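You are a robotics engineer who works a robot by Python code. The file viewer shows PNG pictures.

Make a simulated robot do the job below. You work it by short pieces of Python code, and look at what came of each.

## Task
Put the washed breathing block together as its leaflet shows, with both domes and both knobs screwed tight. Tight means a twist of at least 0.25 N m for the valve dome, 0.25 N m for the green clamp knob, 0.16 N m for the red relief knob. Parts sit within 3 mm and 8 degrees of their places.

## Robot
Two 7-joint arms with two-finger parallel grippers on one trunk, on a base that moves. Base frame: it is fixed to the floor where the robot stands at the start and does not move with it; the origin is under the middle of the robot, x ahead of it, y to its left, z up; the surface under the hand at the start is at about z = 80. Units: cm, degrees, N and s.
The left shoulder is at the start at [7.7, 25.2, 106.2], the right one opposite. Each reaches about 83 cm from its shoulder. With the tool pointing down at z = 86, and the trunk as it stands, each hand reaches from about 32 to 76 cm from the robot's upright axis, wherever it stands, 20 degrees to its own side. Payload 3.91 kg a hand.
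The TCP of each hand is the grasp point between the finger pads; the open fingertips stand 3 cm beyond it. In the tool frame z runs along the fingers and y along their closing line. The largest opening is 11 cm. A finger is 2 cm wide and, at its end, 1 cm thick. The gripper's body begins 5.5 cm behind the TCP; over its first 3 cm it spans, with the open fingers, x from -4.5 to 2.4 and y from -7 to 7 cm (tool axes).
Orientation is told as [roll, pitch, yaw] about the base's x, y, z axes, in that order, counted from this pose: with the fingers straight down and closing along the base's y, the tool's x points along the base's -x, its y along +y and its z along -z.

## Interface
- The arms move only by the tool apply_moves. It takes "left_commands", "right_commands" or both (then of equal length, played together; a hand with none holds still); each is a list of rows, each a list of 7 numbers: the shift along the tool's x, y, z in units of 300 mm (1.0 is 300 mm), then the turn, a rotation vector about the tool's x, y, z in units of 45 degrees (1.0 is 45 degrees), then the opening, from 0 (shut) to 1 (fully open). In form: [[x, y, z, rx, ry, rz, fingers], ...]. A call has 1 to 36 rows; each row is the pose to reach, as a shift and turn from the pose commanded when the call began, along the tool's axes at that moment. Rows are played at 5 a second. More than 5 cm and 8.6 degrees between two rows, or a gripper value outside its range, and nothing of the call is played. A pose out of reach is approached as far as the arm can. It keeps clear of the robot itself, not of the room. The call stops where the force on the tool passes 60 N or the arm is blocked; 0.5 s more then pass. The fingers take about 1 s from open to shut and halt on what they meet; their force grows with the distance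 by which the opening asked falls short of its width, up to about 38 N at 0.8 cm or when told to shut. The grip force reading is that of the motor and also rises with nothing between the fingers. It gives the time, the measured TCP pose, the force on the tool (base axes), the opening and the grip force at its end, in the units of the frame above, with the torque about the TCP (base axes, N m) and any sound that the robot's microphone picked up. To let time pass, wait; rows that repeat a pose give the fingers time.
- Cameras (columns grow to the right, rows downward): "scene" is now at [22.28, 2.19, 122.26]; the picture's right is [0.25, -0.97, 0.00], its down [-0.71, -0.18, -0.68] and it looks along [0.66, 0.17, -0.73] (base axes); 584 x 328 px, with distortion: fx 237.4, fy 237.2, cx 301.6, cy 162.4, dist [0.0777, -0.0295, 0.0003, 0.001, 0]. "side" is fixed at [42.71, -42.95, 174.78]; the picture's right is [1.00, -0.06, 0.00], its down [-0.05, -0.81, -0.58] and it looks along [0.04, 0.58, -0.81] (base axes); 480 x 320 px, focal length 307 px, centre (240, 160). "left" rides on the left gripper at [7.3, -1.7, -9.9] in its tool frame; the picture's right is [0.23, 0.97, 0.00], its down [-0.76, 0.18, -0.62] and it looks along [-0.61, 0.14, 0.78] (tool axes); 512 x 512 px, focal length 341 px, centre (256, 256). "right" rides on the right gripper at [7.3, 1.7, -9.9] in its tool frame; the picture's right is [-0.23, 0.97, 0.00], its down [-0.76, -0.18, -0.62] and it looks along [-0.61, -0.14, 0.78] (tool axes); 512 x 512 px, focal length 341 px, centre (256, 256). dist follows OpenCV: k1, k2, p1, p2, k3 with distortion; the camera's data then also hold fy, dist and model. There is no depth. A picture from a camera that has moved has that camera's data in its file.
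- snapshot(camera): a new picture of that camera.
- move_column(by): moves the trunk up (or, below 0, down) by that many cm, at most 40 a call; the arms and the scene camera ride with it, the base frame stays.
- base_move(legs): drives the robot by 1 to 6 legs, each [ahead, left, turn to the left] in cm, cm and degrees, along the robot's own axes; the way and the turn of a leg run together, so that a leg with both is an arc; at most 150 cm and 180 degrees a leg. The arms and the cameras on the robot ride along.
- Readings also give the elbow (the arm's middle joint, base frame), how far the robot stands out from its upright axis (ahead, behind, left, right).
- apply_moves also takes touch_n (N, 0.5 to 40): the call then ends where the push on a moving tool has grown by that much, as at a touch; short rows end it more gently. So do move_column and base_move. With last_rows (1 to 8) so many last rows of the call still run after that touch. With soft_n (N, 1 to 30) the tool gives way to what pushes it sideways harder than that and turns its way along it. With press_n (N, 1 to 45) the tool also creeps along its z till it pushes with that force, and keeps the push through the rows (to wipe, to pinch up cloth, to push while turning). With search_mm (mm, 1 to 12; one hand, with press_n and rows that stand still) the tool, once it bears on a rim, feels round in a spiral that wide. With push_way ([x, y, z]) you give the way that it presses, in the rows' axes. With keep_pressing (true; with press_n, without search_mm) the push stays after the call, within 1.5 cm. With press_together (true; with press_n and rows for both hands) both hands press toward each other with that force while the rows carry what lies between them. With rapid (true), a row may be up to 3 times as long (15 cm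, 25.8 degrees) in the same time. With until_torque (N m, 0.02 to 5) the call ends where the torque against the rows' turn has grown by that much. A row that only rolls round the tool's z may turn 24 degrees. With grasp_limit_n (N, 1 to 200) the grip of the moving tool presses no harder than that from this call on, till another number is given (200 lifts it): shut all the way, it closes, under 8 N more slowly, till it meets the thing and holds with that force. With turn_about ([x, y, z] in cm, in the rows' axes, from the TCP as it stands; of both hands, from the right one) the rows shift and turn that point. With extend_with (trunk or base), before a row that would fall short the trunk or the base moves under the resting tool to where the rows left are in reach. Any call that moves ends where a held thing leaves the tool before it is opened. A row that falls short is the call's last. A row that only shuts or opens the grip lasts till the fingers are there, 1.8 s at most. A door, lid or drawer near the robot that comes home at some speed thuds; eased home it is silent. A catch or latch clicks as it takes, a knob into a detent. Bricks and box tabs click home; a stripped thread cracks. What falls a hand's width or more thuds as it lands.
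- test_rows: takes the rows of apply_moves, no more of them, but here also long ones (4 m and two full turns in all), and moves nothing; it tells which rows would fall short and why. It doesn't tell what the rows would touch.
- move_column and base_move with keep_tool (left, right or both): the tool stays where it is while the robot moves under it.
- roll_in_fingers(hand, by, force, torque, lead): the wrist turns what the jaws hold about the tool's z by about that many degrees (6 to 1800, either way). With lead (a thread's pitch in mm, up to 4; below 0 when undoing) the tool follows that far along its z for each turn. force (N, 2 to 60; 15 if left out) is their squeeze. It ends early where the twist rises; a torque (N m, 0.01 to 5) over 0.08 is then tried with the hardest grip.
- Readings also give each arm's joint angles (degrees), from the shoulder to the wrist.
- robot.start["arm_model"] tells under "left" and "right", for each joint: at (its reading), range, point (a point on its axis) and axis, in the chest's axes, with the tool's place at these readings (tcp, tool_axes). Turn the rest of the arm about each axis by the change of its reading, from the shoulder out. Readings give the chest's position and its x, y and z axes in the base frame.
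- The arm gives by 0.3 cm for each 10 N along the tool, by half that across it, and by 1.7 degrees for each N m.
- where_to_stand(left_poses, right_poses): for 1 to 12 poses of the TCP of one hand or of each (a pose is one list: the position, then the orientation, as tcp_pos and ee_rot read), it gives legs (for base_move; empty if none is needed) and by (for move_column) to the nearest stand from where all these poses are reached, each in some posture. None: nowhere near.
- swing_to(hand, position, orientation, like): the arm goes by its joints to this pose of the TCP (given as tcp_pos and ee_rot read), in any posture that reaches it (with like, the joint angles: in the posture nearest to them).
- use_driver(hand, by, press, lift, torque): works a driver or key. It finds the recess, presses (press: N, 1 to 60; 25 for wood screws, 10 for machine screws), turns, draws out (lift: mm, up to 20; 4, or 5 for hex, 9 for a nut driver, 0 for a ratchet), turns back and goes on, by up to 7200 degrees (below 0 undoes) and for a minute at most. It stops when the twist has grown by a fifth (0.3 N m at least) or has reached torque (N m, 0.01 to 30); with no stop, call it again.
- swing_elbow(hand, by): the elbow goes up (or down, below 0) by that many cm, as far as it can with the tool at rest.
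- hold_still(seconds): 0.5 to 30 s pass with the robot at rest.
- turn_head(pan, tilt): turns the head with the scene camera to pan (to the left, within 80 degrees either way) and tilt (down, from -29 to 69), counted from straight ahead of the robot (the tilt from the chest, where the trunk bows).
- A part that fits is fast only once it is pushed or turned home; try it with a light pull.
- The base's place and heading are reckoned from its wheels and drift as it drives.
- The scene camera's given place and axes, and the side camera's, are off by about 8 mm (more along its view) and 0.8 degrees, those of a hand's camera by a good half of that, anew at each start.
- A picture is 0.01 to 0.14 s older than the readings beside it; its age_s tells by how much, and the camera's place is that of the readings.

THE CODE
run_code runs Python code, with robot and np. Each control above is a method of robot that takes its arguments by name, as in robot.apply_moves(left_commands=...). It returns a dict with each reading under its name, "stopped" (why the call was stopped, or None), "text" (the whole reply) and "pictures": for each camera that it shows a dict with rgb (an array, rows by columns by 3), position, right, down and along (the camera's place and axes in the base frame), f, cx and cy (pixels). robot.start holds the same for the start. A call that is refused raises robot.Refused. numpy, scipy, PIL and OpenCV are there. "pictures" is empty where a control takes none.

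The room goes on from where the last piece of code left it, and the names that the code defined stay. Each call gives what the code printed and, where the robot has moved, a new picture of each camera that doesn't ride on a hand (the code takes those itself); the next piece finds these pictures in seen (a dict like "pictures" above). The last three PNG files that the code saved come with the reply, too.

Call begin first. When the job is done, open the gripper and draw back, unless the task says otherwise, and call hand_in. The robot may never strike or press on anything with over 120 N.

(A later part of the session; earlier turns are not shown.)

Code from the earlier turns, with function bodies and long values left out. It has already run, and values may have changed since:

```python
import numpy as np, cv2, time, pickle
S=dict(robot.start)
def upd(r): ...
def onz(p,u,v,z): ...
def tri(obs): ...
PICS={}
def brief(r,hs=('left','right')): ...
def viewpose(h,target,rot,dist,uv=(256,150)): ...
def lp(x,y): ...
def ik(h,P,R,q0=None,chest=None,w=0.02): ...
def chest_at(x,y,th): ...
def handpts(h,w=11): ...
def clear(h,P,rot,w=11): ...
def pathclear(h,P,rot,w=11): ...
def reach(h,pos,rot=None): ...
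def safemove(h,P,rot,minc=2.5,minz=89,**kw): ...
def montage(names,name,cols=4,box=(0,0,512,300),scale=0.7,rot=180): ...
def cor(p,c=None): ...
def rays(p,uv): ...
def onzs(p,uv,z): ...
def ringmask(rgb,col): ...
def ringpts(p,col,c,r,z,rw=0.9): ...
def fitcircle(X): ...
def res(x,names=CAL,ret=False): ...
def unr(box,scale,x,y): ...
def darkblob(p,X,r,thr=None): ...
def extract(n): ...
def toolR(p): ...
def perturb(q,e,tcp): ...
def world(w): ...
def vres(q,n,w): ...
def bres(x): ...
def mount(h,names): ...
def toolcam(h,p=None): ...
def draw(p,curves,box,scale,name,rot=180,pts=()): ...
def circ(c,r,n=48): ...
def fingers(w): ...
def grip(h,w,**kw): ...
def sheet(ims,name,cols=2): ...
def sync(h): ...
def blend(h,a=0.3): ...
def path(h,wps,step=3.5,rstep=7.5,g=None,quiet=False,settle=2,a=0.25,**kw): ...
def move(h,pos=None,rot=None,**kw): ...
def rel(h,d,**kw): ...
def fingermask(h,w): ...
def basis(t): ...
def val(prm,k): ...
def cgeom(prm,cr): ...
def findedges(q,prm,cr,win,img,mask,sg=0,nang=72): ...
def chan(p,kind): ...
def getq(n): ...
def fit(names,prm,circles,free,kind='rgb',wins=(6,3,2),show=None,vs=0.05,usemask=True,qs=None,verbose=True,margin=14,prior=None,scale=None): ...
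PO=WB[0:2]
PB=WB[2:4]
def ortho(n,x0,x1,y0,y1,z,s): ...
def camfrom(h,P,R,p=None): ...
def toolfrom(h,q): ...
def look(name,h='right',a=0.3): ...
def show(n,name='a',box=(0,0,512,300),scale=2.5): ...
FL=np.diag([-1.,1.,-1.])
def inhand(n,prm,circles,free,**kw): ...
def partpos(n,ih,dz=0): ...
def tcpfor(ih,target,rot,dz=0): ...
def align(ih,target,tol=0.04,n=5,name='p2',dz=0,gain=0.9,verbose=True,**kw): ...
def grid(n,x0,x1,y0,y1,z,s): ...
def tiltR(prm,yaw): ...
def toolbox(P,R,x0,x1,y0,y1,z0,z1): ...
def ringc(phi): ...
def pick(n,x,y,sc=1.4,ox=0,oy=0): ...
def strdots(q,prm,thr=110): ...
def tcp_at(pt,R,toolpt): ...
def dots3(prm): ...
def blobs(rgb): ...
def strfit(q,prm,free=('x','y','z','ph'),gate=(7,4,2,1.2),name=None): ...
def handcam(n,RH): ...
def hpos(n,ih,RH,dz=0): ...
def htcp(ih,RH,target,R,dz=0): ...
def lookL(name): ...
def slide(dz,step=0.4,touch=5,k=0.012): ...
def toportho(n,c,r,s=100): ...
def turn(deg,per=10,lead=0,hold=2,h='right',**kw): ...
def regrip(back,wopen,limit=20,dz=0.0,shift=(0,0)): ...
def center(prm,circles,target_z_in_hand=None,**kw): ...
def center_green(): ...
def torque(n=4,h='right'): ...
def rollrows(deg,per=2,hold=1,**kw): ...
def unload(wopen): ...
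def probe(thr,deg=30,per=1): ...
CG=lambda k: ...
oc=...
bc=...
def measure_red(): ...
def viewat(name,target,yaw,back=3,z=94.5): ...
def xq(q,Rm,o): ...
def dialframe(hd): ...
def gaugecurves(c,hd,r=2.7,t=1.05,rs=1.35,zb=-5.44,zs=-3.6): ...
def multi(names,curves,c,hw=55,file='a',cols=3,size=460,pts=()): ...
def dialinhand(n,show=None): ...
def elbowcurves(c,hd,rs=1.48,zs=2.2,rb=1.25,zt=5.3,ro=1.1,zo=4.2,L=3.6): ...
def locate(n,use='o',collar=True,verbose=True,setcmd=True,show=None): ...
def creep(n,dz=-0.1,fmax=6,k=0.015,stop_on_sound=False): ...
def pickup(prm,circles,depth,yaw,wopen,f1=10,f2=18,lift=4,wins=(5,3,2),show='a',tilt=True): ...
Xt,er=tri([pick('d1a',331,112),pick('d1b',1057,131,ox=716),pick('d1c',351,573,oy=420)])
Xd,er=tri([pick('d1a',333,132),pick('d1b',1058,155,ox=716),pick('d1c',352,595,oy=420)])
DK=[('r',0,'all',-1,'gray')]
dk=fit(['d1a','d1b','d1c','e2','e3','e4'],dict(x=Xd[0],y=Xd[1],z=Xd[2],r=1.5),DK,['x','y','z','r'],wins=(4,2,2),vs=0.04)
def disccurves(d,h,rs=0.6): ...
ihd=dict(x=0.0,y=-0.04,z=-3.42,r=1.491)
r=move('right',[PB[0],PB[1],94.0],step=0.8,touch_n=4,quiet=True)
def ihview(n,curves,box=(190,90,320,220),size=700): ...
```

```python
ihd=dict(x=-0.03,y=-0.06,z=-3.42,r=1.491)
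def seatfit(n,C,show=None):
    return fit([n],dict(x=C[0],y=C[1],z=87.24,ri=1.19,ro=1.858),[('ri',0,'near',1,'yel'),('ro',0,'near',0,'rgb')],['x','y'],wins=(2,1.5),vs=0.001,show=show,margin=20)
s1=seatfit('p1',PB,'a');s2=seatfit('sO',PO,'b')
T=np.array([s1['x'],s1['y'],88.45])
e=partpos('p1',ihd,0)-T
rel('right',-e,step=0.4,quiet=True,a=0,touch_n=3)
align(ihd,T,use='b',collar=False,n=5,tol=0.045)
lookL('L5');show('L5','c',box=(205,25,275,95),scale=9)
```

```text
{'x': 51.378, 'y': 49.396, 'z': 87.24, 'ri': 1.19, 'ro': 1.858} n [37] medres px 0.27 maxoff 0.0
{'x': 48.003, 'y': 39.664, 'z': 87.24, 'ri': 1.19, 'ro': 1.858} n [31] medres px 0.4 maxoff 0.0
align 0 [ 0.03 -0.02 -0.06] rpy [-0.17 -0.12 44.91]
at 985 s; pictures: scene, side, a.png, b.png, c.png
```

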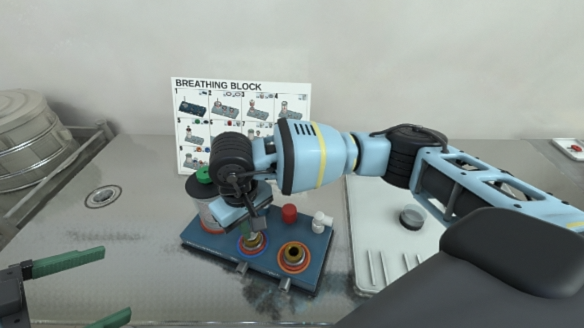

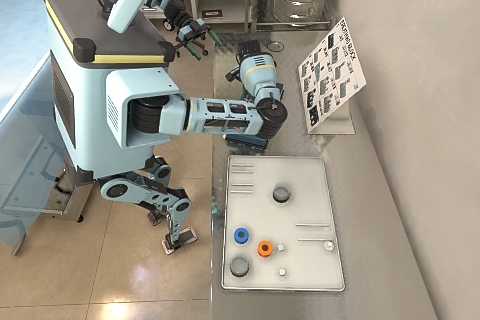

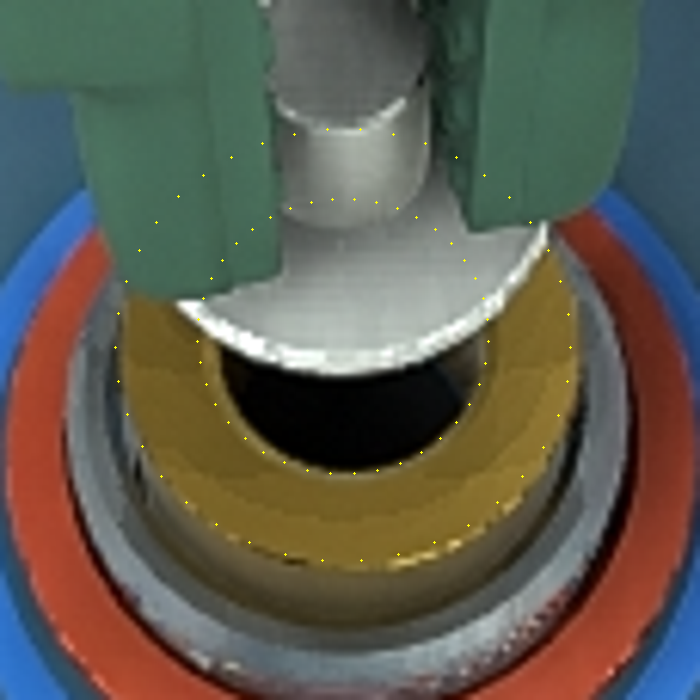

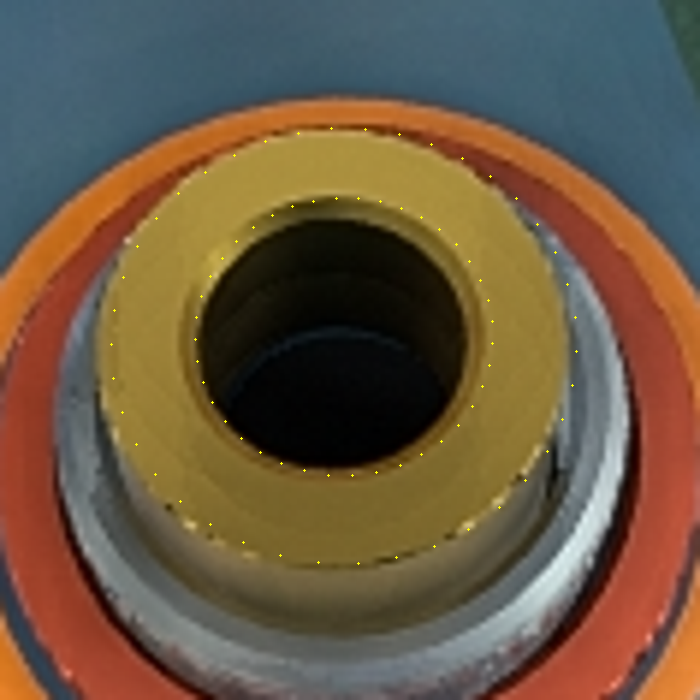

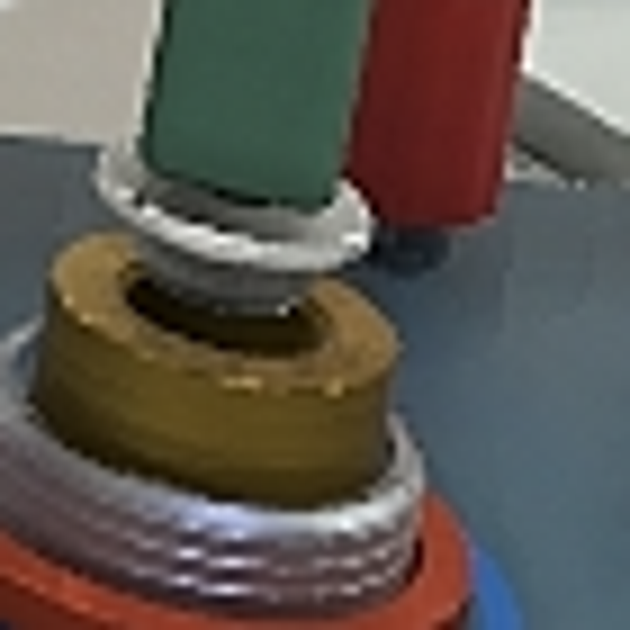

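```python
rel('right',[-0.02,-0.03,0],quiet=True,a=0)
r=rel('right',[0,0,-0.7],step=0.1,touch_n=2,a=0,settle=3)
if not r['stopped']: r,h=creep(8,-0.1,fmax=1.3)
look('p2',a=0);locate('p2',use='b',collar=False,show='a',setcmd=False);print(partpos('p2',ihd,0)-[PB[0],PB[1],0])
lookL('L5');show('L5','c',box=(205,25,275,95),scale=9)
```

```text
t=987.6 stopped=stopped in row 8 (right hand): the force on the tool changed by as much as was asked; the commanded pose now lies on the row's line, as far along as the tool got
 right: pos=[51.43, 49.42, 91.32] rot=[-0.1, -0.1, 44.9] F=[0.6, -0.1, 0.1] T=[-0.01, -0.01, -0.01] w=1.1 gf=14.4 q=[92.5, 27.0, -79.1, 100.7, -106.8, 94.9, -123.2]
 right joints allow a turn about the tool's z of: [300.0, -50.0]
 stopped in row 8 (right hand): the force on the tool changed by as much as was asked; the commanded pose now lies on the row's line, as far along as the tool got
{'x': 51.407, 'y': 49.429, 'z': 84.868} n [49] medres px 0.07 maxoff 0.0
locate [[-0.01 -0.05 -0.05]]
[ 0.06 -0.08 87.85]
at 988 s; pictures: scene, side, a.png, c.png
```

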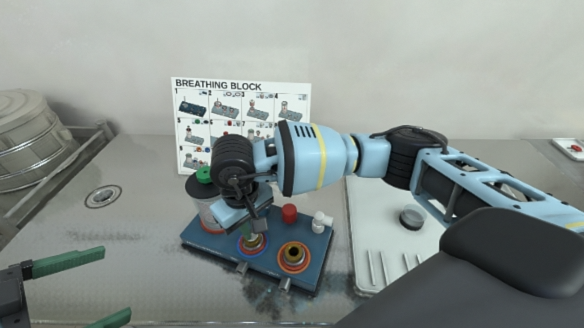

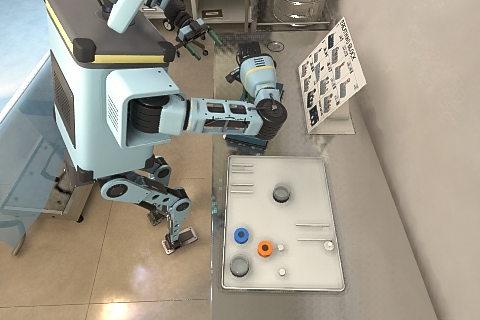

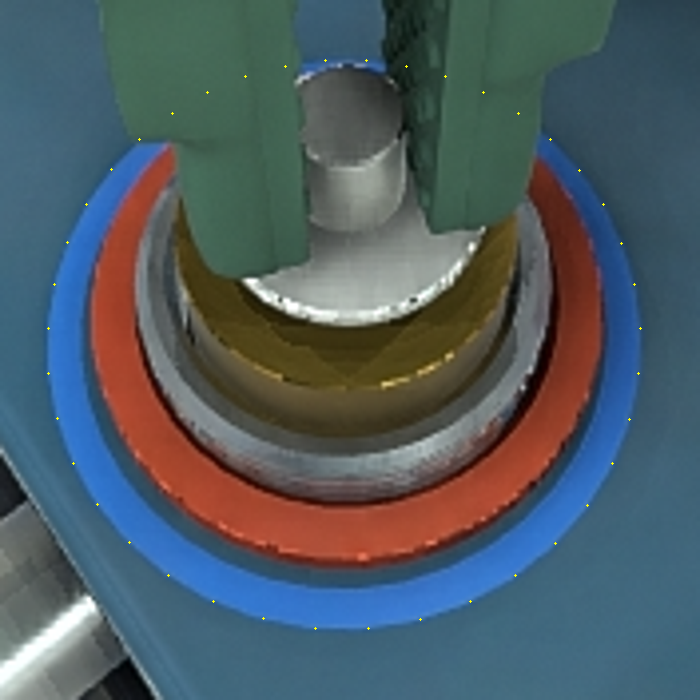

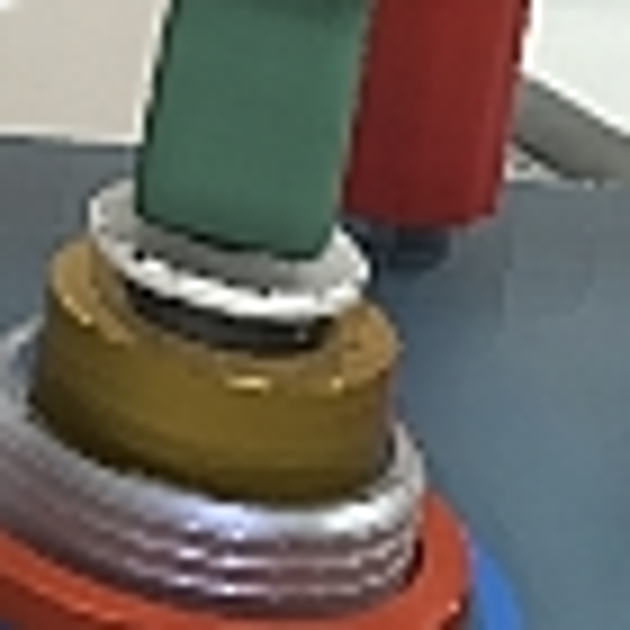

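```python
rel('right',[-0.04,0.04,0],quiet=True,a=0)
r,h=creep(9,-0.1,fmax=1.3)
look('p2',a=0);locate('p2',use='b',collar=False,setcmd=False);print(partpos('p2',ihd,0)-[PB[0],PB[1],0])
lookL('L5');show('L5','c',box=(205,25,275,95),scale=9)
```

```text
[51.38, 49.39, 91.1] [-0.62 -0.1   0.18] [0.01, 0.04, 0.0] 
[51.46, 49.46, 91.04] [0.2  0.26 0.14] [-0.02, 0.02, 0.0] 
[51.38, 49.54, 90.9] [-0.23 -0.51 -0.04] [-0.04, -0.05, 0.01] 
[51.41, 49.4, 90.85] [-0.22  0.27  0.47] [0.0, -0.06, -0.02] 
[51.4, 49.4, 90.85] [ 0.17 -0.08  0.04] [0.03, 0.0, 0.0] 
[51.41, 49.35, 90.85] [0.14 0.54 4.19] [0.05, 0.04, 0.01] 
{'x': 51.361, 'y': 49.426, 'z': 84.67} n [48] medres px 0.06 maxoff 0.0
locate [[ 0.04 -0.05  0.15]]
[ 0.06 -0.02 87.45]
at 994 s; pictures: scene, side, c.png
```

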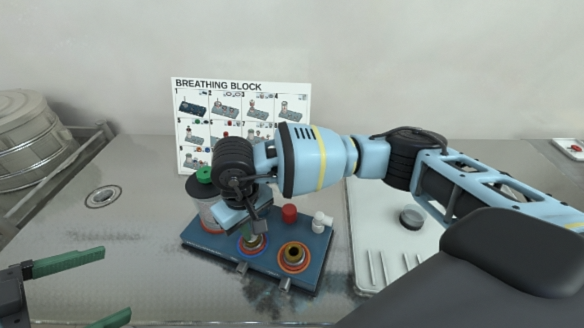

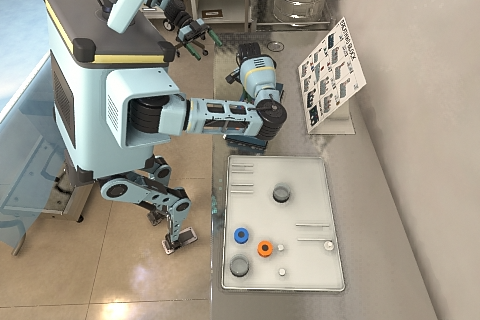

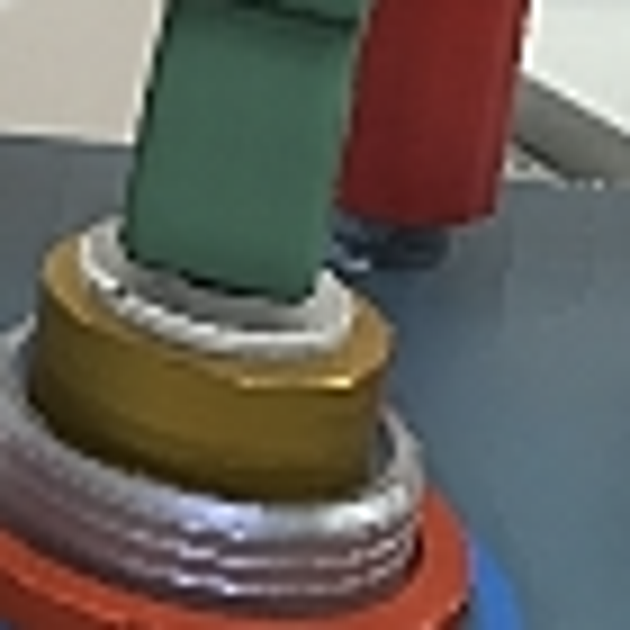

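```python
rel('right',[0,0,0.12],quiet=True,a=0)
r=grip('right',3.6)
r=rel('right',[0,0,2.5],step=0.6,quiet=True)
look('sB');locate('sB',use='b',collar=False,verbose=False)
dB=fit(['sB'],dict(x=PB[0],y=PB[1],z=87.4,r=1.491),[('r',0,'all',1,'yel')],['x','y','z'],wins=(3,2,2),vs=0.001,show='b',margin=30)
r=path('right',[([PB[0],PB[1],98],None),([55,36,99],(0,0,20)),([59,20,99],(0,0,-30)),([68,-3,95],(0,0,-70)),([73.4,-8.5,89],(0,0,-94))],quiet=True)
look('d2a')
r=move('right',[72,-10.9,88],(0,0,-20),quiet=True);look('d2b');print(S['right_joint angles'])
montage(['d2a','d2b'],'a',cols=2,scale=1.4)
```

```text
{'x': 51.331, 'y': 49.309, 'z': 87.769, 'r': 1.491} n [72] medres px 0.16 maxoff 0.0
[73.2, 89.2, -71.6, 68.9, -82.9, 70.6, -151.3]
at 1005 s; pictures: scene, side, b.png, a.png
```

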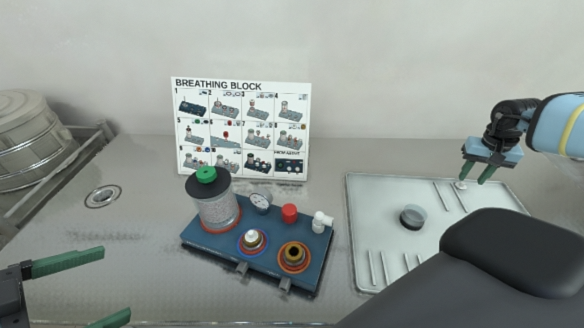

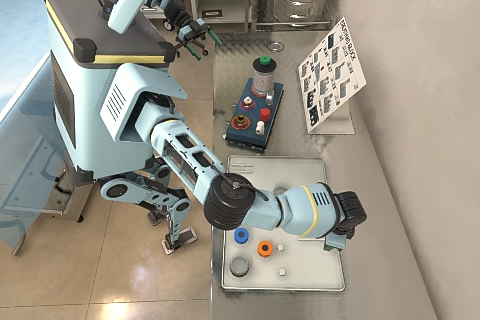

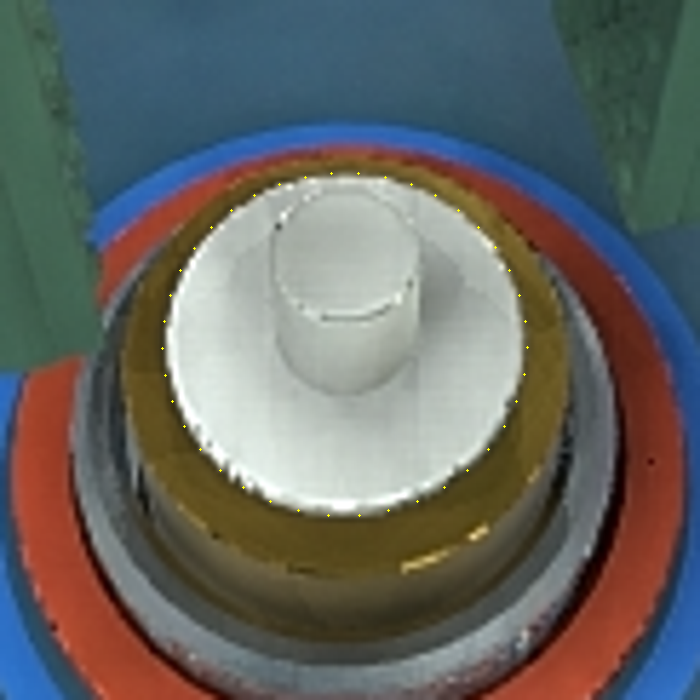

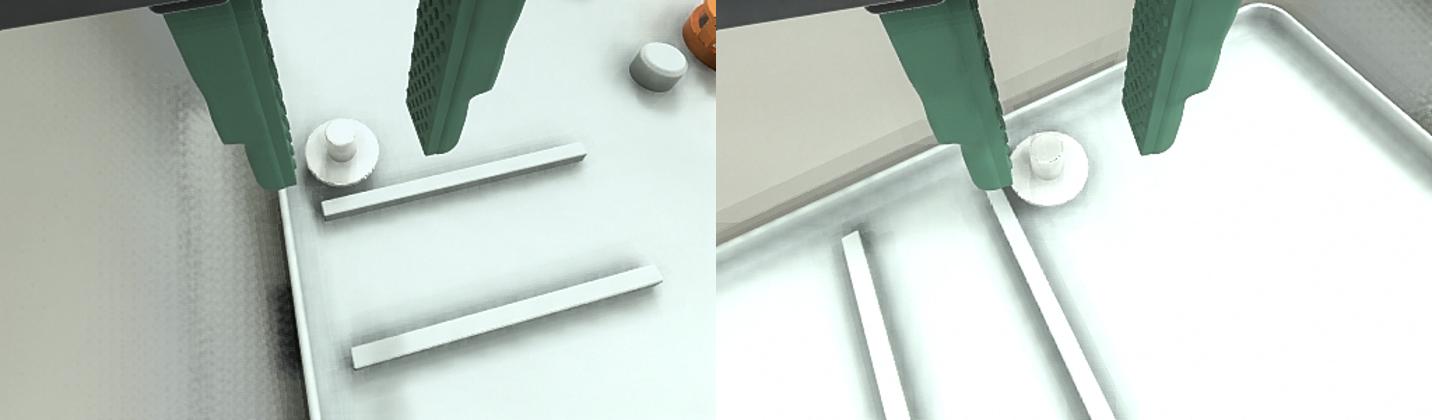

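```python
Xd,er=tri([pick('d2a',343,151),pick('d2b',1050,168,ox=716)]);print('disc',Xd,er)
dk2=fit(['d2a','d2b'],dict(x=Xd[0],y=Xd[1],z=81.27,r=1.491),DK,['x','y','z'],wins=(4,2,2),vs=0.04,show='a',margin=40)
print('rail2 end',tri([pick('d2a',353,356),pick('d2b',850,235,ox=716)]))
print('rail1 ends',onz(*pick('d2a',322,206),81.2),onz(*pick('d2a',583,146),81.2))
for z in(81.2,81.6,82.0):
    print(z,'wall a',onz(*pick('d2a',283,200),z),onz(*pick('d2a',311,410),z),'wall b',onz(*pick('d2b',720,241,ox=716),z),onz(*pick('d2b',1110,68,ox=716),z))
```

```text
disc [ 73.24 -10.77  81.25] [0.02, 0.02]
{'x': 73.273, 'y': -10.762, 'z': 81.299, 'r': 1.491} n [72, 56] medres px 0.17 maxoff 0.02
rail2 end (array([74.92, -3.85, 81.17]), [0.01, 0.01])
rail1 ends [74.62 -8.81 81.2 ] [63.89 -8.04 81.2 ]
81.2 wall a [75.97 -9.48 81.2 ] [76.5  -2.93 81.2 ] wall b [77.11 -0.12 81.2 ] [ 75.85 -15.41  81.2 ]
81.6 wall a [75.95 -9.3  81.6 ] [76.48 -2.9  81.6 ] wall b [76.84 -0.29 81.6 ] [ 75.62 -15.21  81.6 ]
82.0 wall a [75.94 -9.13 82.  ] [76.45 -2.87 82.  ] wall b [76.57 -0.47 82.  ] [ 75.38 -15.01  82.  ]
at 1005 s; pictures: a.png
```

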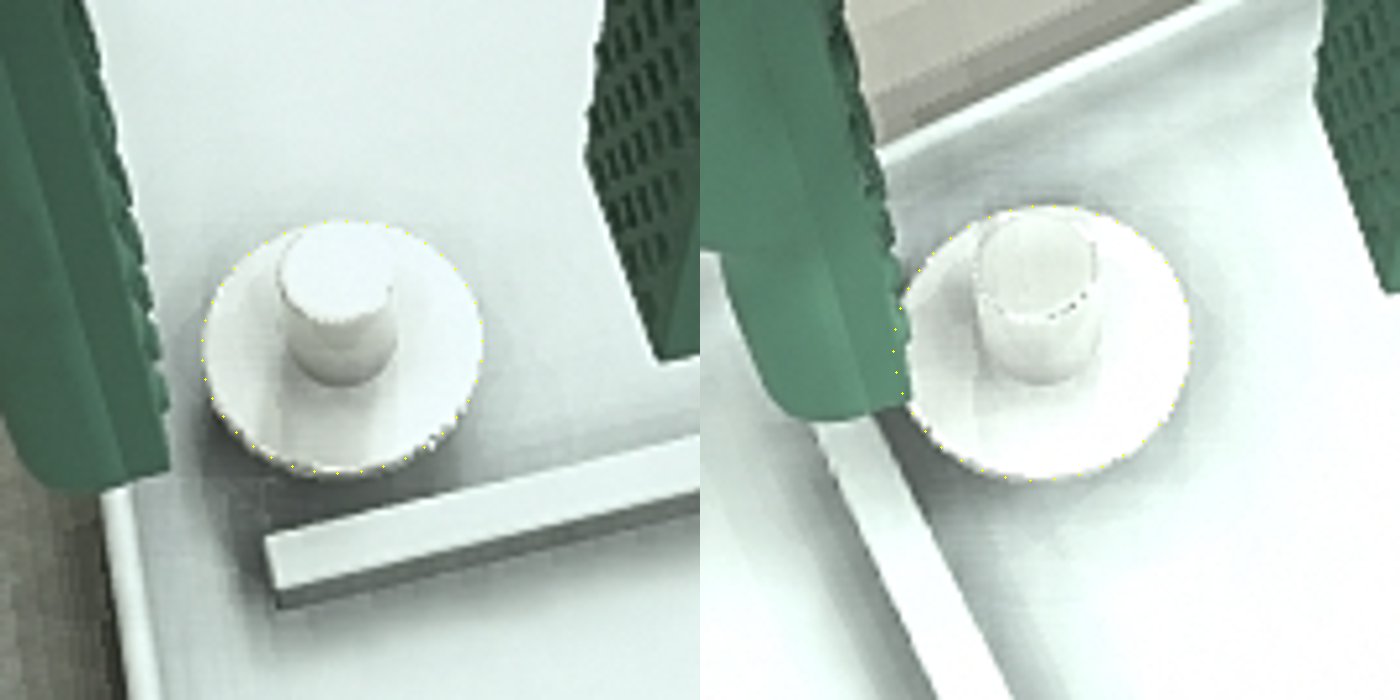

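```python
r=move('right',[dk2['x'],dk2['y'],87.0],(0,0,-15),quiet=True,g=3.6/11)
ih_=pickup(dk2,DK,-0.42,-15,3.6,f1=8,f2=12,lift=4,wins=(4,2,2),show=None)
if ih_ and S['right_gripper_width']>0.9:
    r=path('right',[([68,-2,95],(0,0,-15)),([59,20,99],(0,0,-10)),([54,33,99],(0,0,0)),([PO[0],PO[1],98],(0,0,10))],quiet=True);brief(r,('right',))
    r=move('right',[PO[0],PO[1],94.0],step=0.8,touch_n=4,quiet=True)
    ihd=dict(x=0.0,y=-0.05,z=-3.42,r=1.491)
    look('p1');locate('p1',use='o',collar=False);print(partpos('p1',ihd,0),PO)
    q=dict(getq('p1'),rgb=PICS['p1']['rgb'])
    sheet([ihview('p1',disccurves(ihd,1.57,0.57),box=(190,100,320,230)),draw(q,[circ([48.0,39.76,87.24],1.858),circ([48.0,39.76,87.24],1.19)],(190,100,320,230),700/130,None)],'a')
```

```text
{'x': 73.28, 'y': -10.76, 'z': 81.267, 'r': 1.491} n [62] medres px 0.2 maxoff 0.0
{'x': -0.039, 'y': -0.107, 'z': -3.42, 'r': 1.491} n [56] medres px 0.24 maxoff 0.0
w 1.12 [-0.1, 0.3, -0.4]
w 1.11 [-0.13, 0.31, 0.01]
{'x': -0.007, 'y': -0.044, 'z': -3.424, 'r': 1.491, 'tx': 0.003, 'ty': 0.001} n [17] medres px 0.11 maxoff 0.0
t=1017.0 stopped=None
 right: pos=[47.86, 39.65, 98.04] rot=[0.0, -0.1, 9.7] F=[0.7, 0.4, -0.7] T=[0.03, 0.02, 0.0] w=1.11 gf=10.6 q=[96.3, 42.4, -74.3, 124.6, -96.9, 100.6, -79.5]
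 left_mean force: [0.03, 0.08, -0.18]
 right_mean force: [-0.43, 0.4, 0.18]
 right joints allow a turn about the tool's z of: [250.0, -90.0]
{'x': 47.964, 'y': 39.734, 'z': 84.755} n [53] medres px 0.05 maxoff 0.0
locate [[ 0.04 -0.03  0.07]]
[48.1  39.62 90.68] [48.  39.7]
at 1019 s; pictures: scene, side, a.png
```

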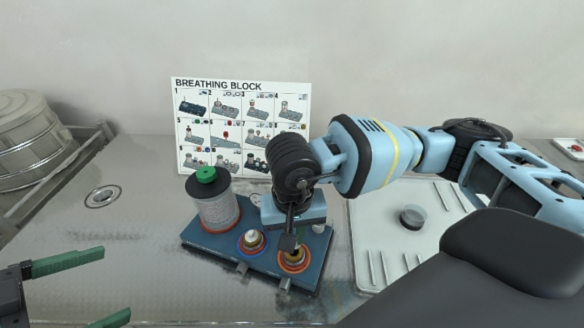

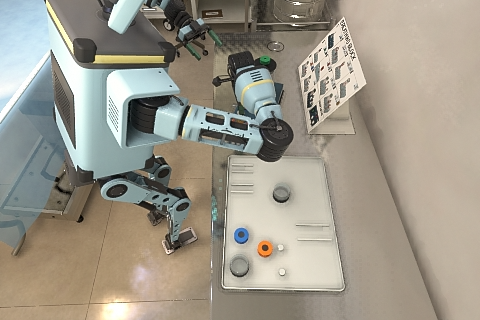

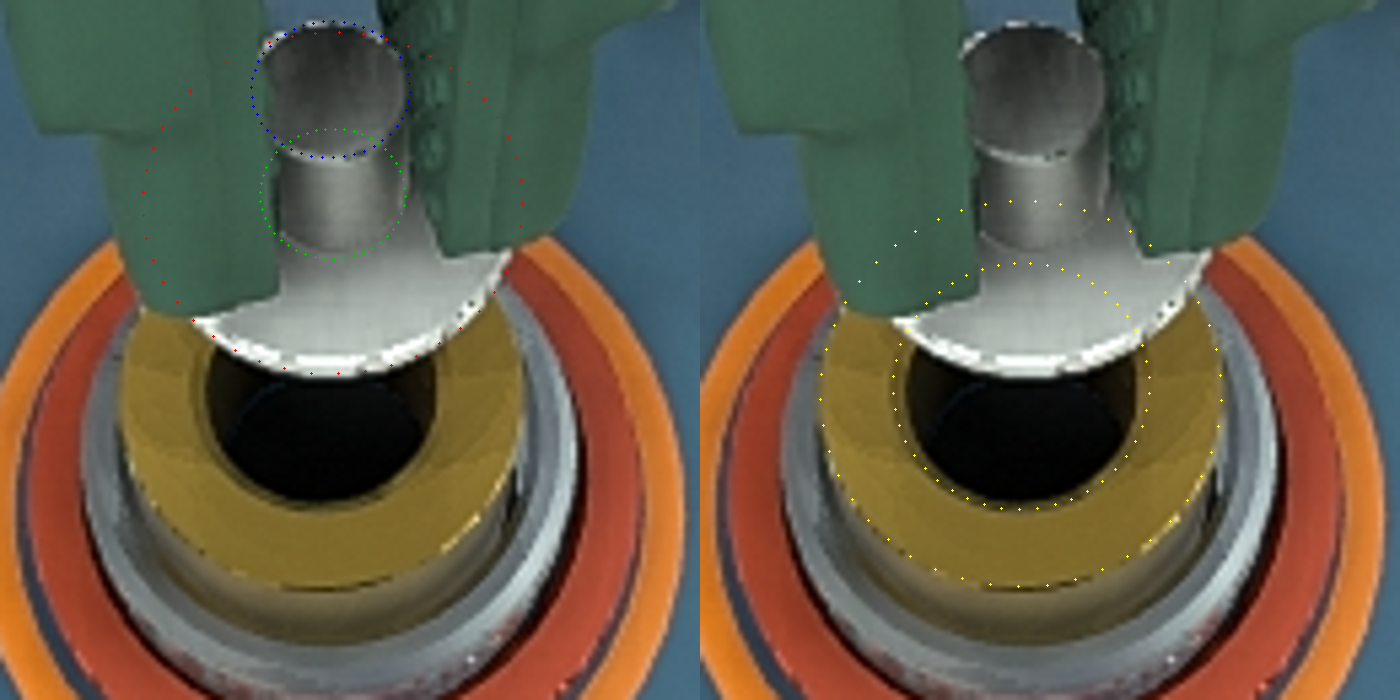

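```python
T=np.array([47.99,39.745,88.45])
e=partpos('p1',ihd,0)-T
rel('right',-e,step=0.4,quiet=True,a=0,touch_n=3)
align(ihd,T,use='o',collar=False,n=5,tol=0.045)
r=rel('right',[0,0,-0.5],step=0.1,touch_n=2.5,a=0,settle=3,quiet=True)
r,h=creep(9,-0.1,fmax=1.3)
look('p2',a=0);locate('p2',use='o',collar=False,setcmd=False,show='a');print(partpos('p2',ihd,0)-[PO[0],PO[1],0])
lookL('L5');show('L5','c',box=(120,10,200,80),scale=9)
```

```text
align 0 [ 0.02 -0.01 -0.11] rpy [-0.03 -0.11  9.78]
[48.07, 39.8, 91.18] [0.26 0.1  0.03] [0.01, 0.02, 0.04] 
[47.93, 39.85, 91.05] [-0.35  0.05  0.16] [-0.01, -0.01, 0.0] 
[47.89, 39.82, 90.98] [-0.12 -0.44 -0.09] [-0.01, 0.01, 0.0] 
[48.01, 39.9, 90.78] [-0.16  0.01  0.18] [0.0, 0.0, 0.02] 
[48.01, 39.9, 90.76] [ 0.16 -0.09  2.62] [-0.01, -0.02, 0.0] 
{'x': 48.018, 'y': 39.613, 'z': 84.727} n [48] medres px 0.06 maxoff 0.0
locate [[-0.02  0.09  0.09]]
[-0.01  0.12 87.44]
at 1027 s; pictures: scene, side, a.png, c.png
```

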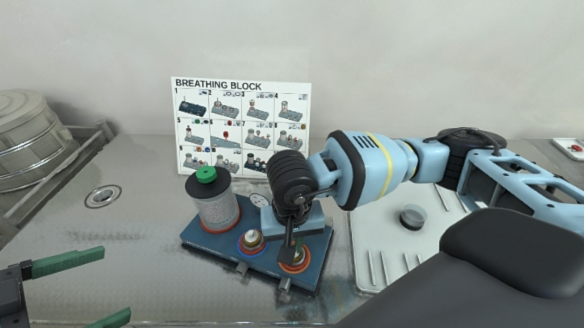

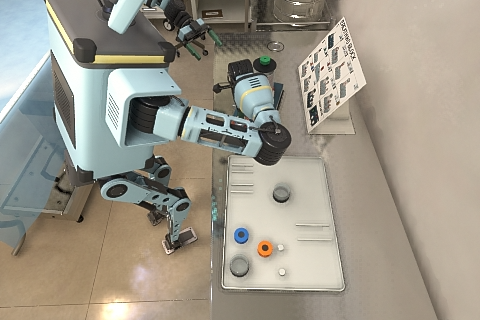

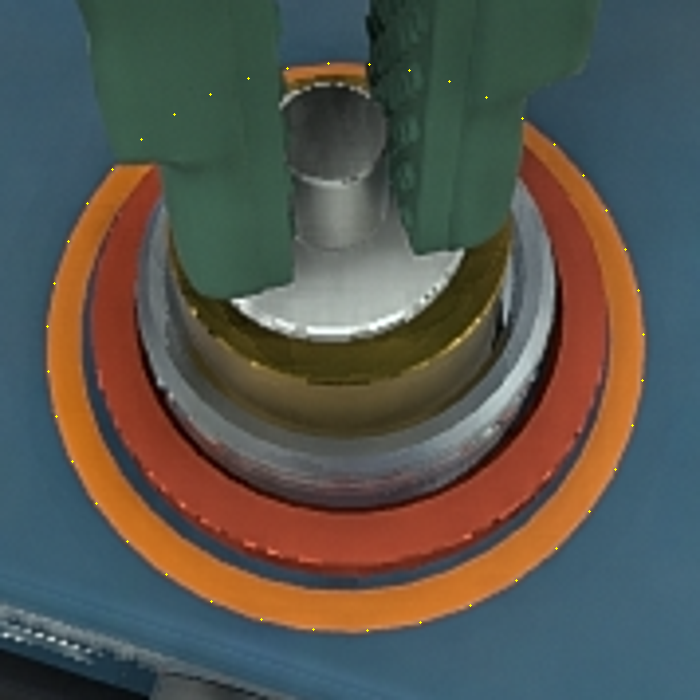

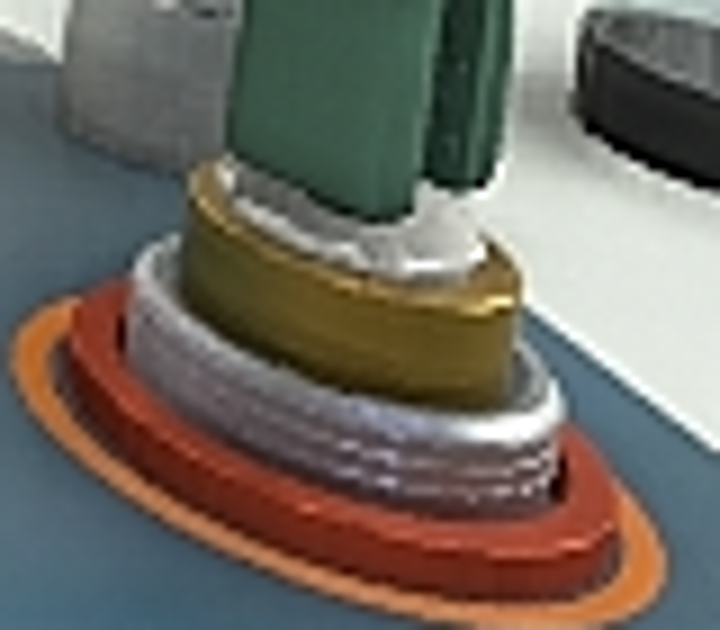

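```python
rel('right',[0,0,0.08],quiet=True,a=0)
r=grip('right',3.6)
r=rel('right',[0,0,2.5],step=0.6,quiet=True)
look('sO2');locate('sO2',use='o',collar=False,verbose=False)
r=path('right',[([PO[0],PO[1],98],None),([55,33,99],(0,0,-5)),([58,20,99],(0,0,-30)),([54,0,94],(0,0,-70)),([47,-2,89],(0,0,-90))],quiet=True,g=7/11)
look('cga')
r=move('right',[50,-7,89],(0,0,-180),quiet=True);look('cgb')
r=move('right',[46,-7,88.5],(0,0,-30),quiet=True);look('cgc');print(S['right_joint angles'])
montage(['cga','cgb','cgc','sO2'],'a',cols=2,scale=1.4)
print(CG('blue'),bc,oc)
```

```text
[80.6, 127.0, -98.8, 128.9, -97.3, 51.6, -116.8]
[('ro', 0, 'far', -1, 'blue'), ('ro', 't', 'near', -1, 'blue'), ('ri', 0, 'near', 1, 'gray')] {'x': 45.854903387794586, 'y': -6.203212360686302, 'z': 82.58321031621284, 'ro': 2.2781067505022756, 'ri': 1.0, 't': -2.245307582078692} {'x': 53.0112397314921, 'y': -10.816838646468113, 'z': 82.58743017515481, 'ro': 2.2837265070967114, 'ri': 1.0, 't': -2.2114088232743914}
at 1042 s; pictures: scene, side, a.png
```

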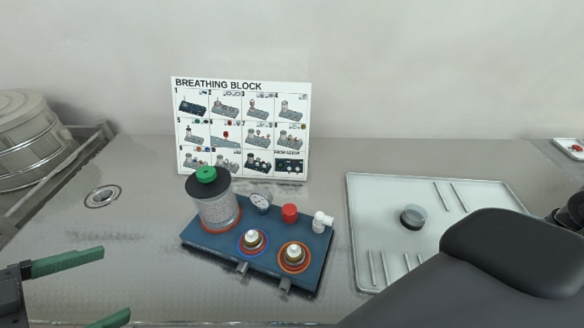

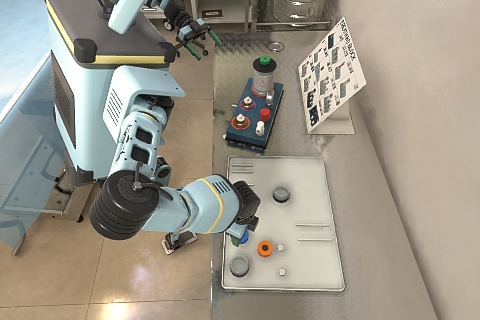

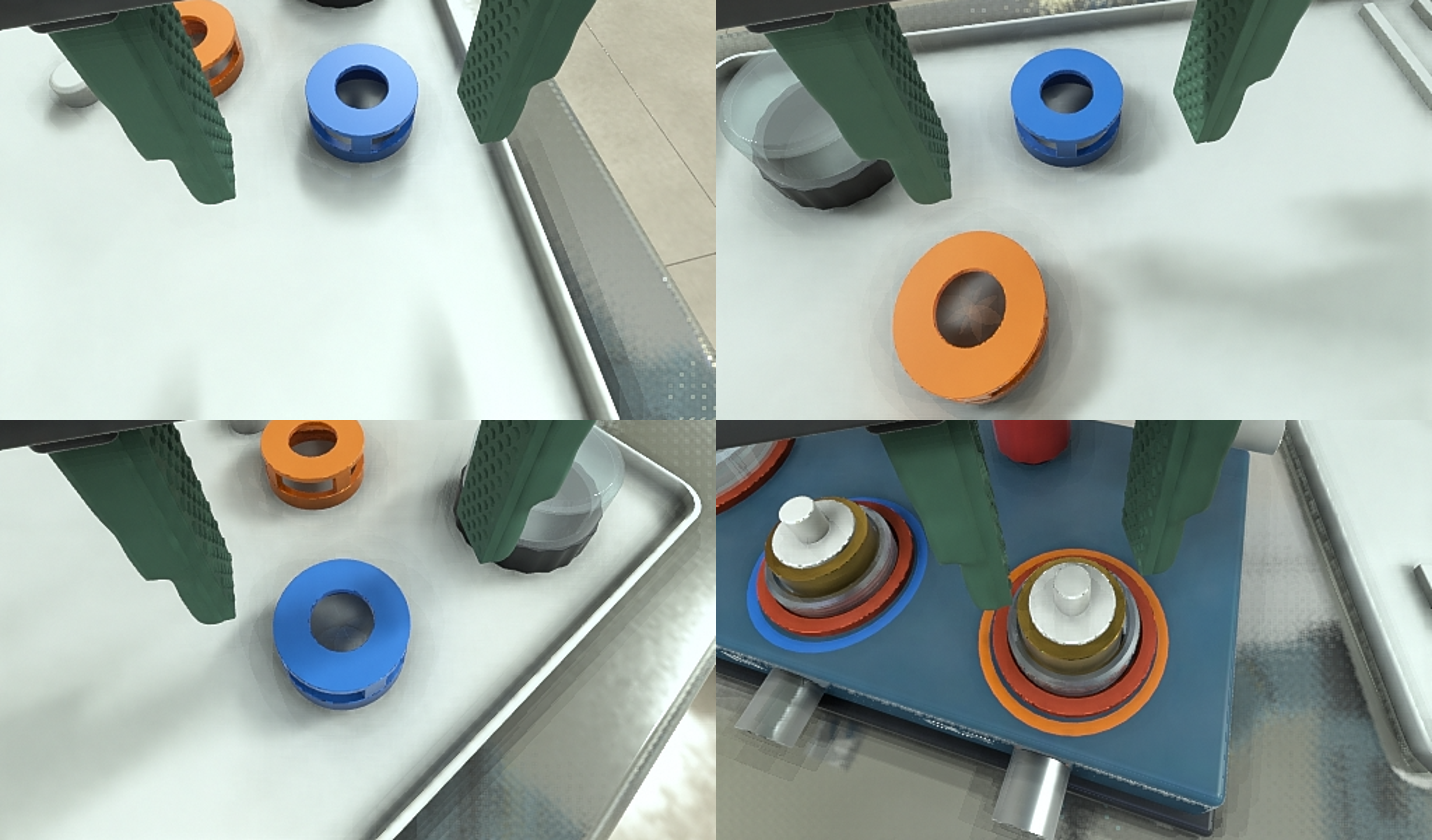

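```python
CGb=[('ro',0,'far',-1,'blue'),('ro','t','near',-1,'blue'),('ri',0,'near',1,'gray')]
bc=fit(['cga','cgb','cgc'],dict(bc),CGb,['x','y','z','ro','ri','t'],wins=(6,3,2),vs=0.04)
r=move('right',[bc['x'],bc['y'],88.0],(0,0,-91),quiet=True,g=6.6/11)
ihc=pickup(bc,CGb,1.85,-91,6.6,f1=8,f2=12,lift=4,wins=(5,3,2))
```

```text
{'x': 45.824, 'y': -6.209, 'z': 82.66, 'ro': 2.275, 'ri': 1.094, 't': -2.22} n [99, 100, 97] medres px 0.12 maxoff 0.08
{'x': 45.822, 'y': -6.18, 'z': 82.689, 'ro': 2.275, 'ri': 1.094, 't': -2.22} n [95] medres px 0.09 maxoff 0.0
{'x': -0.09, 'y': 0.09, 'z': -1.15, 'ro': 2.275, 'ri': 1.094, 't': -2.22} n [97] medres px 0.47 maxoff 0.0
w 4.57 [0.4, 0.9, 0.4]
w 4.53 [0.09, 0.12, 0.02]
{'x': -0.009, 'y': -0.059, 'z': -1.213, 'ro': 2.275, 'ri': 1.094, 't': -2.22, 'tx': -0.028, 'ty': -0.018} n [58] medres px 0.1 maxoff 0.0
at 1052 s; pictures: scene, side, a.png
```

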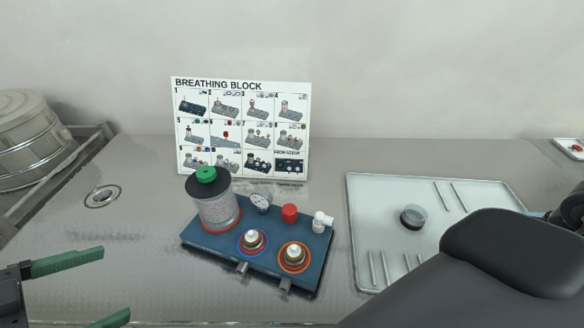

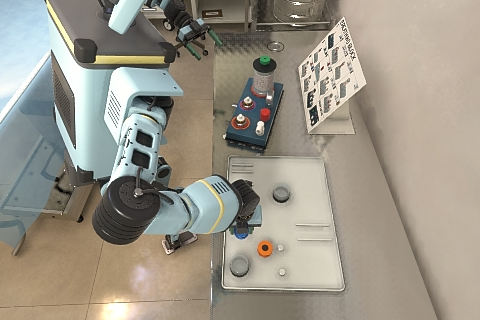

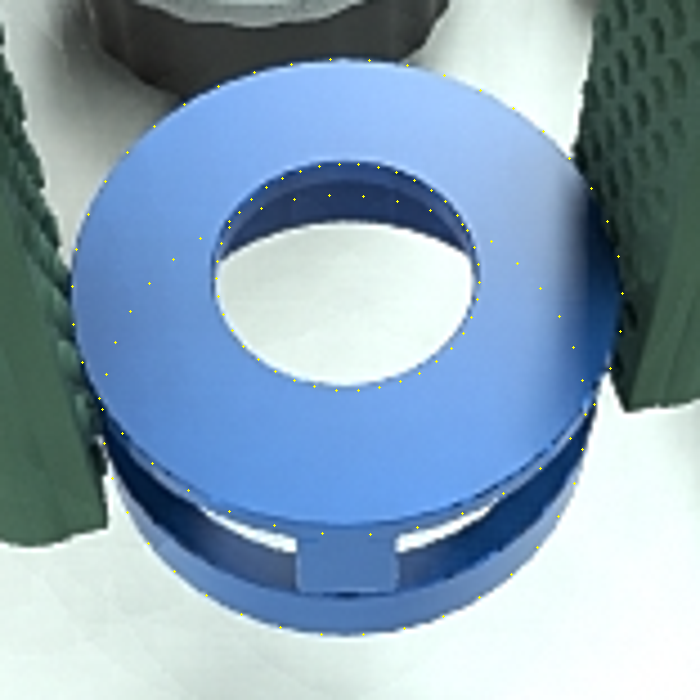

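```python
r=path('right',[([54,0,94],(0,0,-60)),([58,20,99],(0,0,-20)),([54,36,99],(0,0,25)),([PB[0],PB[1],98],(0,0,45))],quiet=True);brief(r,('right',))
r=move('right',[PB[0],PB[1],93.3],step=0.8,touch_n=4,quiet=True)
look('p1');locate('p1',use='b',collar=False)
CGb2=[('ro',0,'far',0,'rgb'),('ro','t','near',-1,'blue')]
ihc=inhand('ih',dict(ihc,tx=0,ty=0),CGb[:2],['x','y','z'],wins=(3,2,2))
print(partpos('p1',ihc,-2.22),PB)
q=dict(getq('p1'),rgb=PICS['p1']['rgb'])
def cagecurves(d): return [(circ([d['x'],d['y'],d['z']],d['ro']),(255,0,0)),(circ([d['x'],d['y'],d['z']+d['t']],d['ro']),(255,255,0)),(circ([d['x'],d['y'],d['z']],d['ri']),(0,255,0))]
sheet([ihview('p1',cagecurves(ihc),box=(170,90,340,260)),draw(q,[circ([PB[0],PB[1],87.24],1.858),circ([PB[0],PB[1],86.05],1.935)],(170,90,340,260),700/170,None)],'a')
lookL('L5');show('L5','c',box=(190,20,290,120),scale=7)
```

```text
t=1057.1 stopped=None
 right: pos=[51.28, 49.26, 98.13] rot=[-0.1, -0.2, 44.8] F=[0.3, -0.6, 0.0] T=[0.0, 0.04, -0.01] w=4.53 gf=10.5 q=[99.9, 27.3, -76.3, 103.2, -99.0, 100.2, -120.7]
 left_mean force: [-0.01, 0.21, -0.08]
 right_mean force: [0.05, 0.16, -0.3]
 right joints allow a turn about the tool's z of: [290.0, -50.0]
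{'x': 51.552, 'y': 49.411, 'z': 84.676} n [53] medres px 0.08 maxoff 0.0
locate [[-0.15 -0.03  0.14]]
{'x': 0.041, 'y': -0.03, 'z': -1.22, 'ro': 2.275, 'ri': 1.094, 't': -2.22, 'tx': 0, 'ty': 0} n [50] medres px 0.1 maxoff 0.0
[51.19 49.38 90.09] [51.4  49.38]
at 1060 s; pictures: scene, side, a.png, c.png
```

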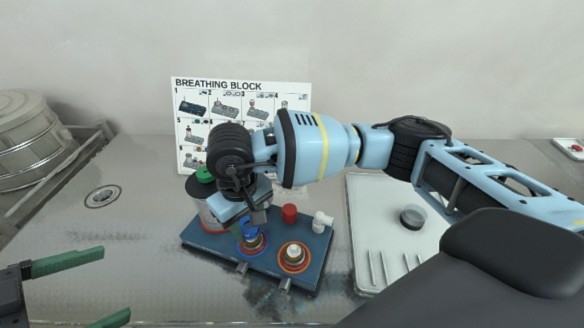

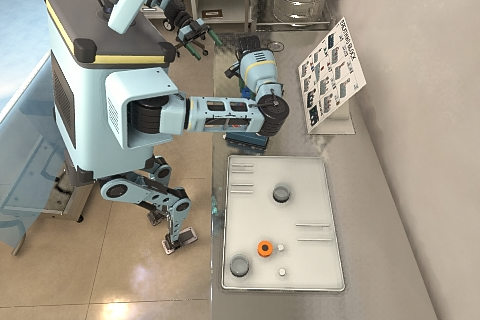

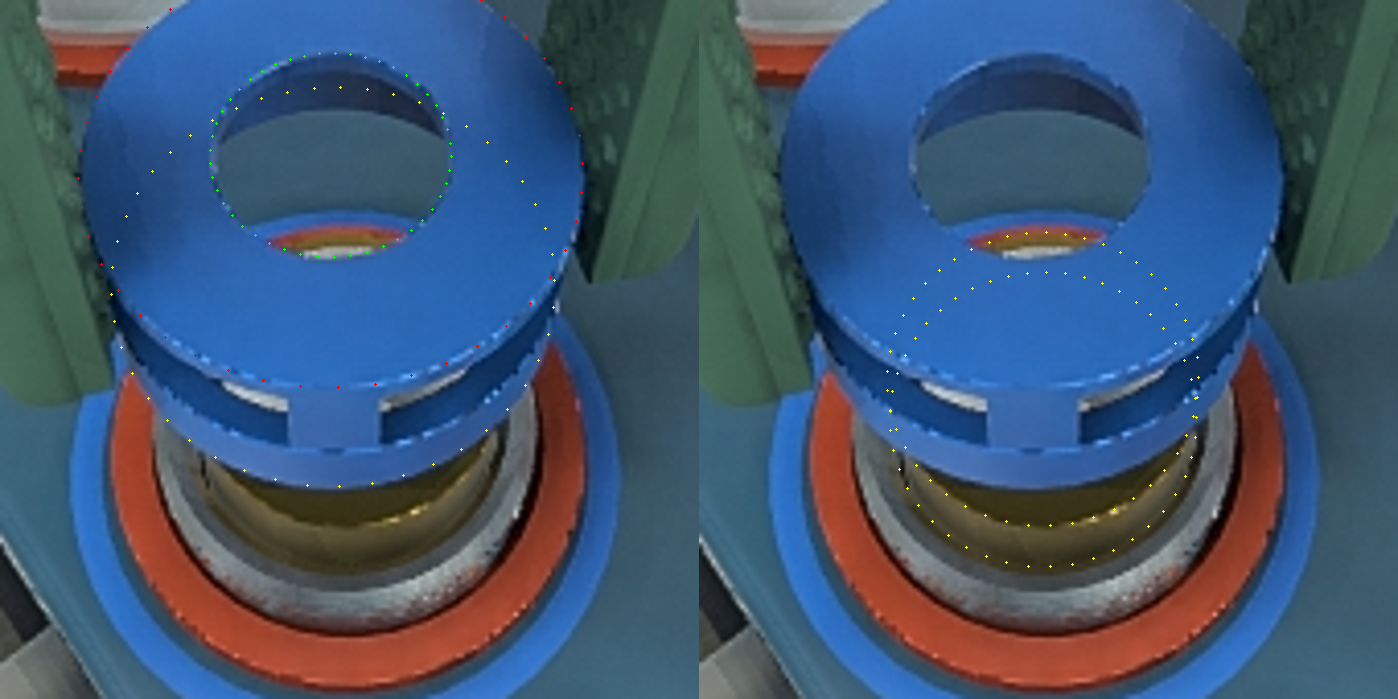

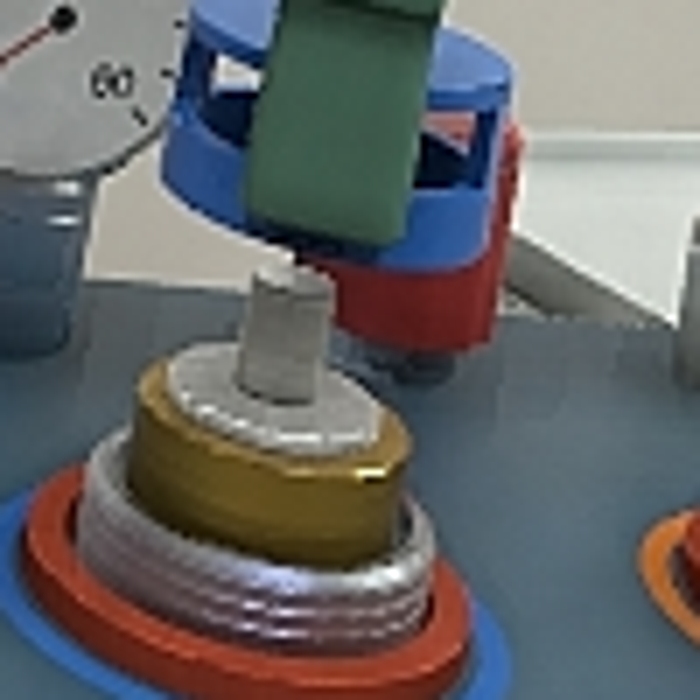

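```python
ihc=dict(ihc,x=0.02,y=-0.045)
T=np.array([PB[0]+0.01,PB[1]+0.02,87.75])
e=partpos('p1',ihc,-2.22)-T
rel('right',[-e[0],-e[1],0],quiet=True,a=0)
rel('right',[0,0,-e[2]],step=0.3,quiet=True,a=0,touch_n=3)
align(ihc,T,dz=-2.22,use='b',collar=False,n=5,tol=0.045)
r=rel('right',[0,0,-0.4],step=0.1,touch_n=2.5,a=0,settle=3,quiet=True)
r,h=creep(6,-0.1,fmax=1.5)
look('p2',a=0);locate('p2',use='b',collar=False,setcmd=False,show='a');print(partpos('p2',ihc,-2.22)-[PB[0],PB[1],0])
lookL('L5');show('L5','c',box=(190,10,290,110),scale=7)
```

```text
align 0 [0.06 0.02 0.02] rpy [-0.06 -0.19 45.37]
align 1 [ 0.07  0.02 -0.08] rpy [-0.09 -0.19 45.39]
align 2 [-0.03  0.01  0.02] rpy [-0.11 -0.13 45.35]
[51.29, 49.46, 90.55] [ 0.08  0.25 -0.04] [-0.03, -0.02, -0.03] 
[51.28, 49.4, 90.43] [-0.02 -0.02 -0.35] [-0.01, 0.02, 0.01] 
[51.34, 49.53, 90.34] [-0.2  -0.03 -0.06] [-0.02, 0.01, -0.02] 
[51.35, 49.4, 90.36] [ 0.11  0.06 -0.26] [-0.01, 0.01, 0.02] 
[51.37, 49.58, 90.11] [ 0.05 -0.09  0.05] [-0.02, -0.01, 0.0] 
[51.46, 49.4, 90.1] [-0.08 -0.18 -0.29] [-0.02, 0.01, 0.0] 
{'x': 51.403, 'y': 49.358, 'z': 84.906} n [35] medres px 0.05 maxoff 0.0
locate [[-0.    0.02 -0.09]]
[-0.03  0.06 86.68]
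at 1071 s; pictures: scene, side, a.png, c.png
```

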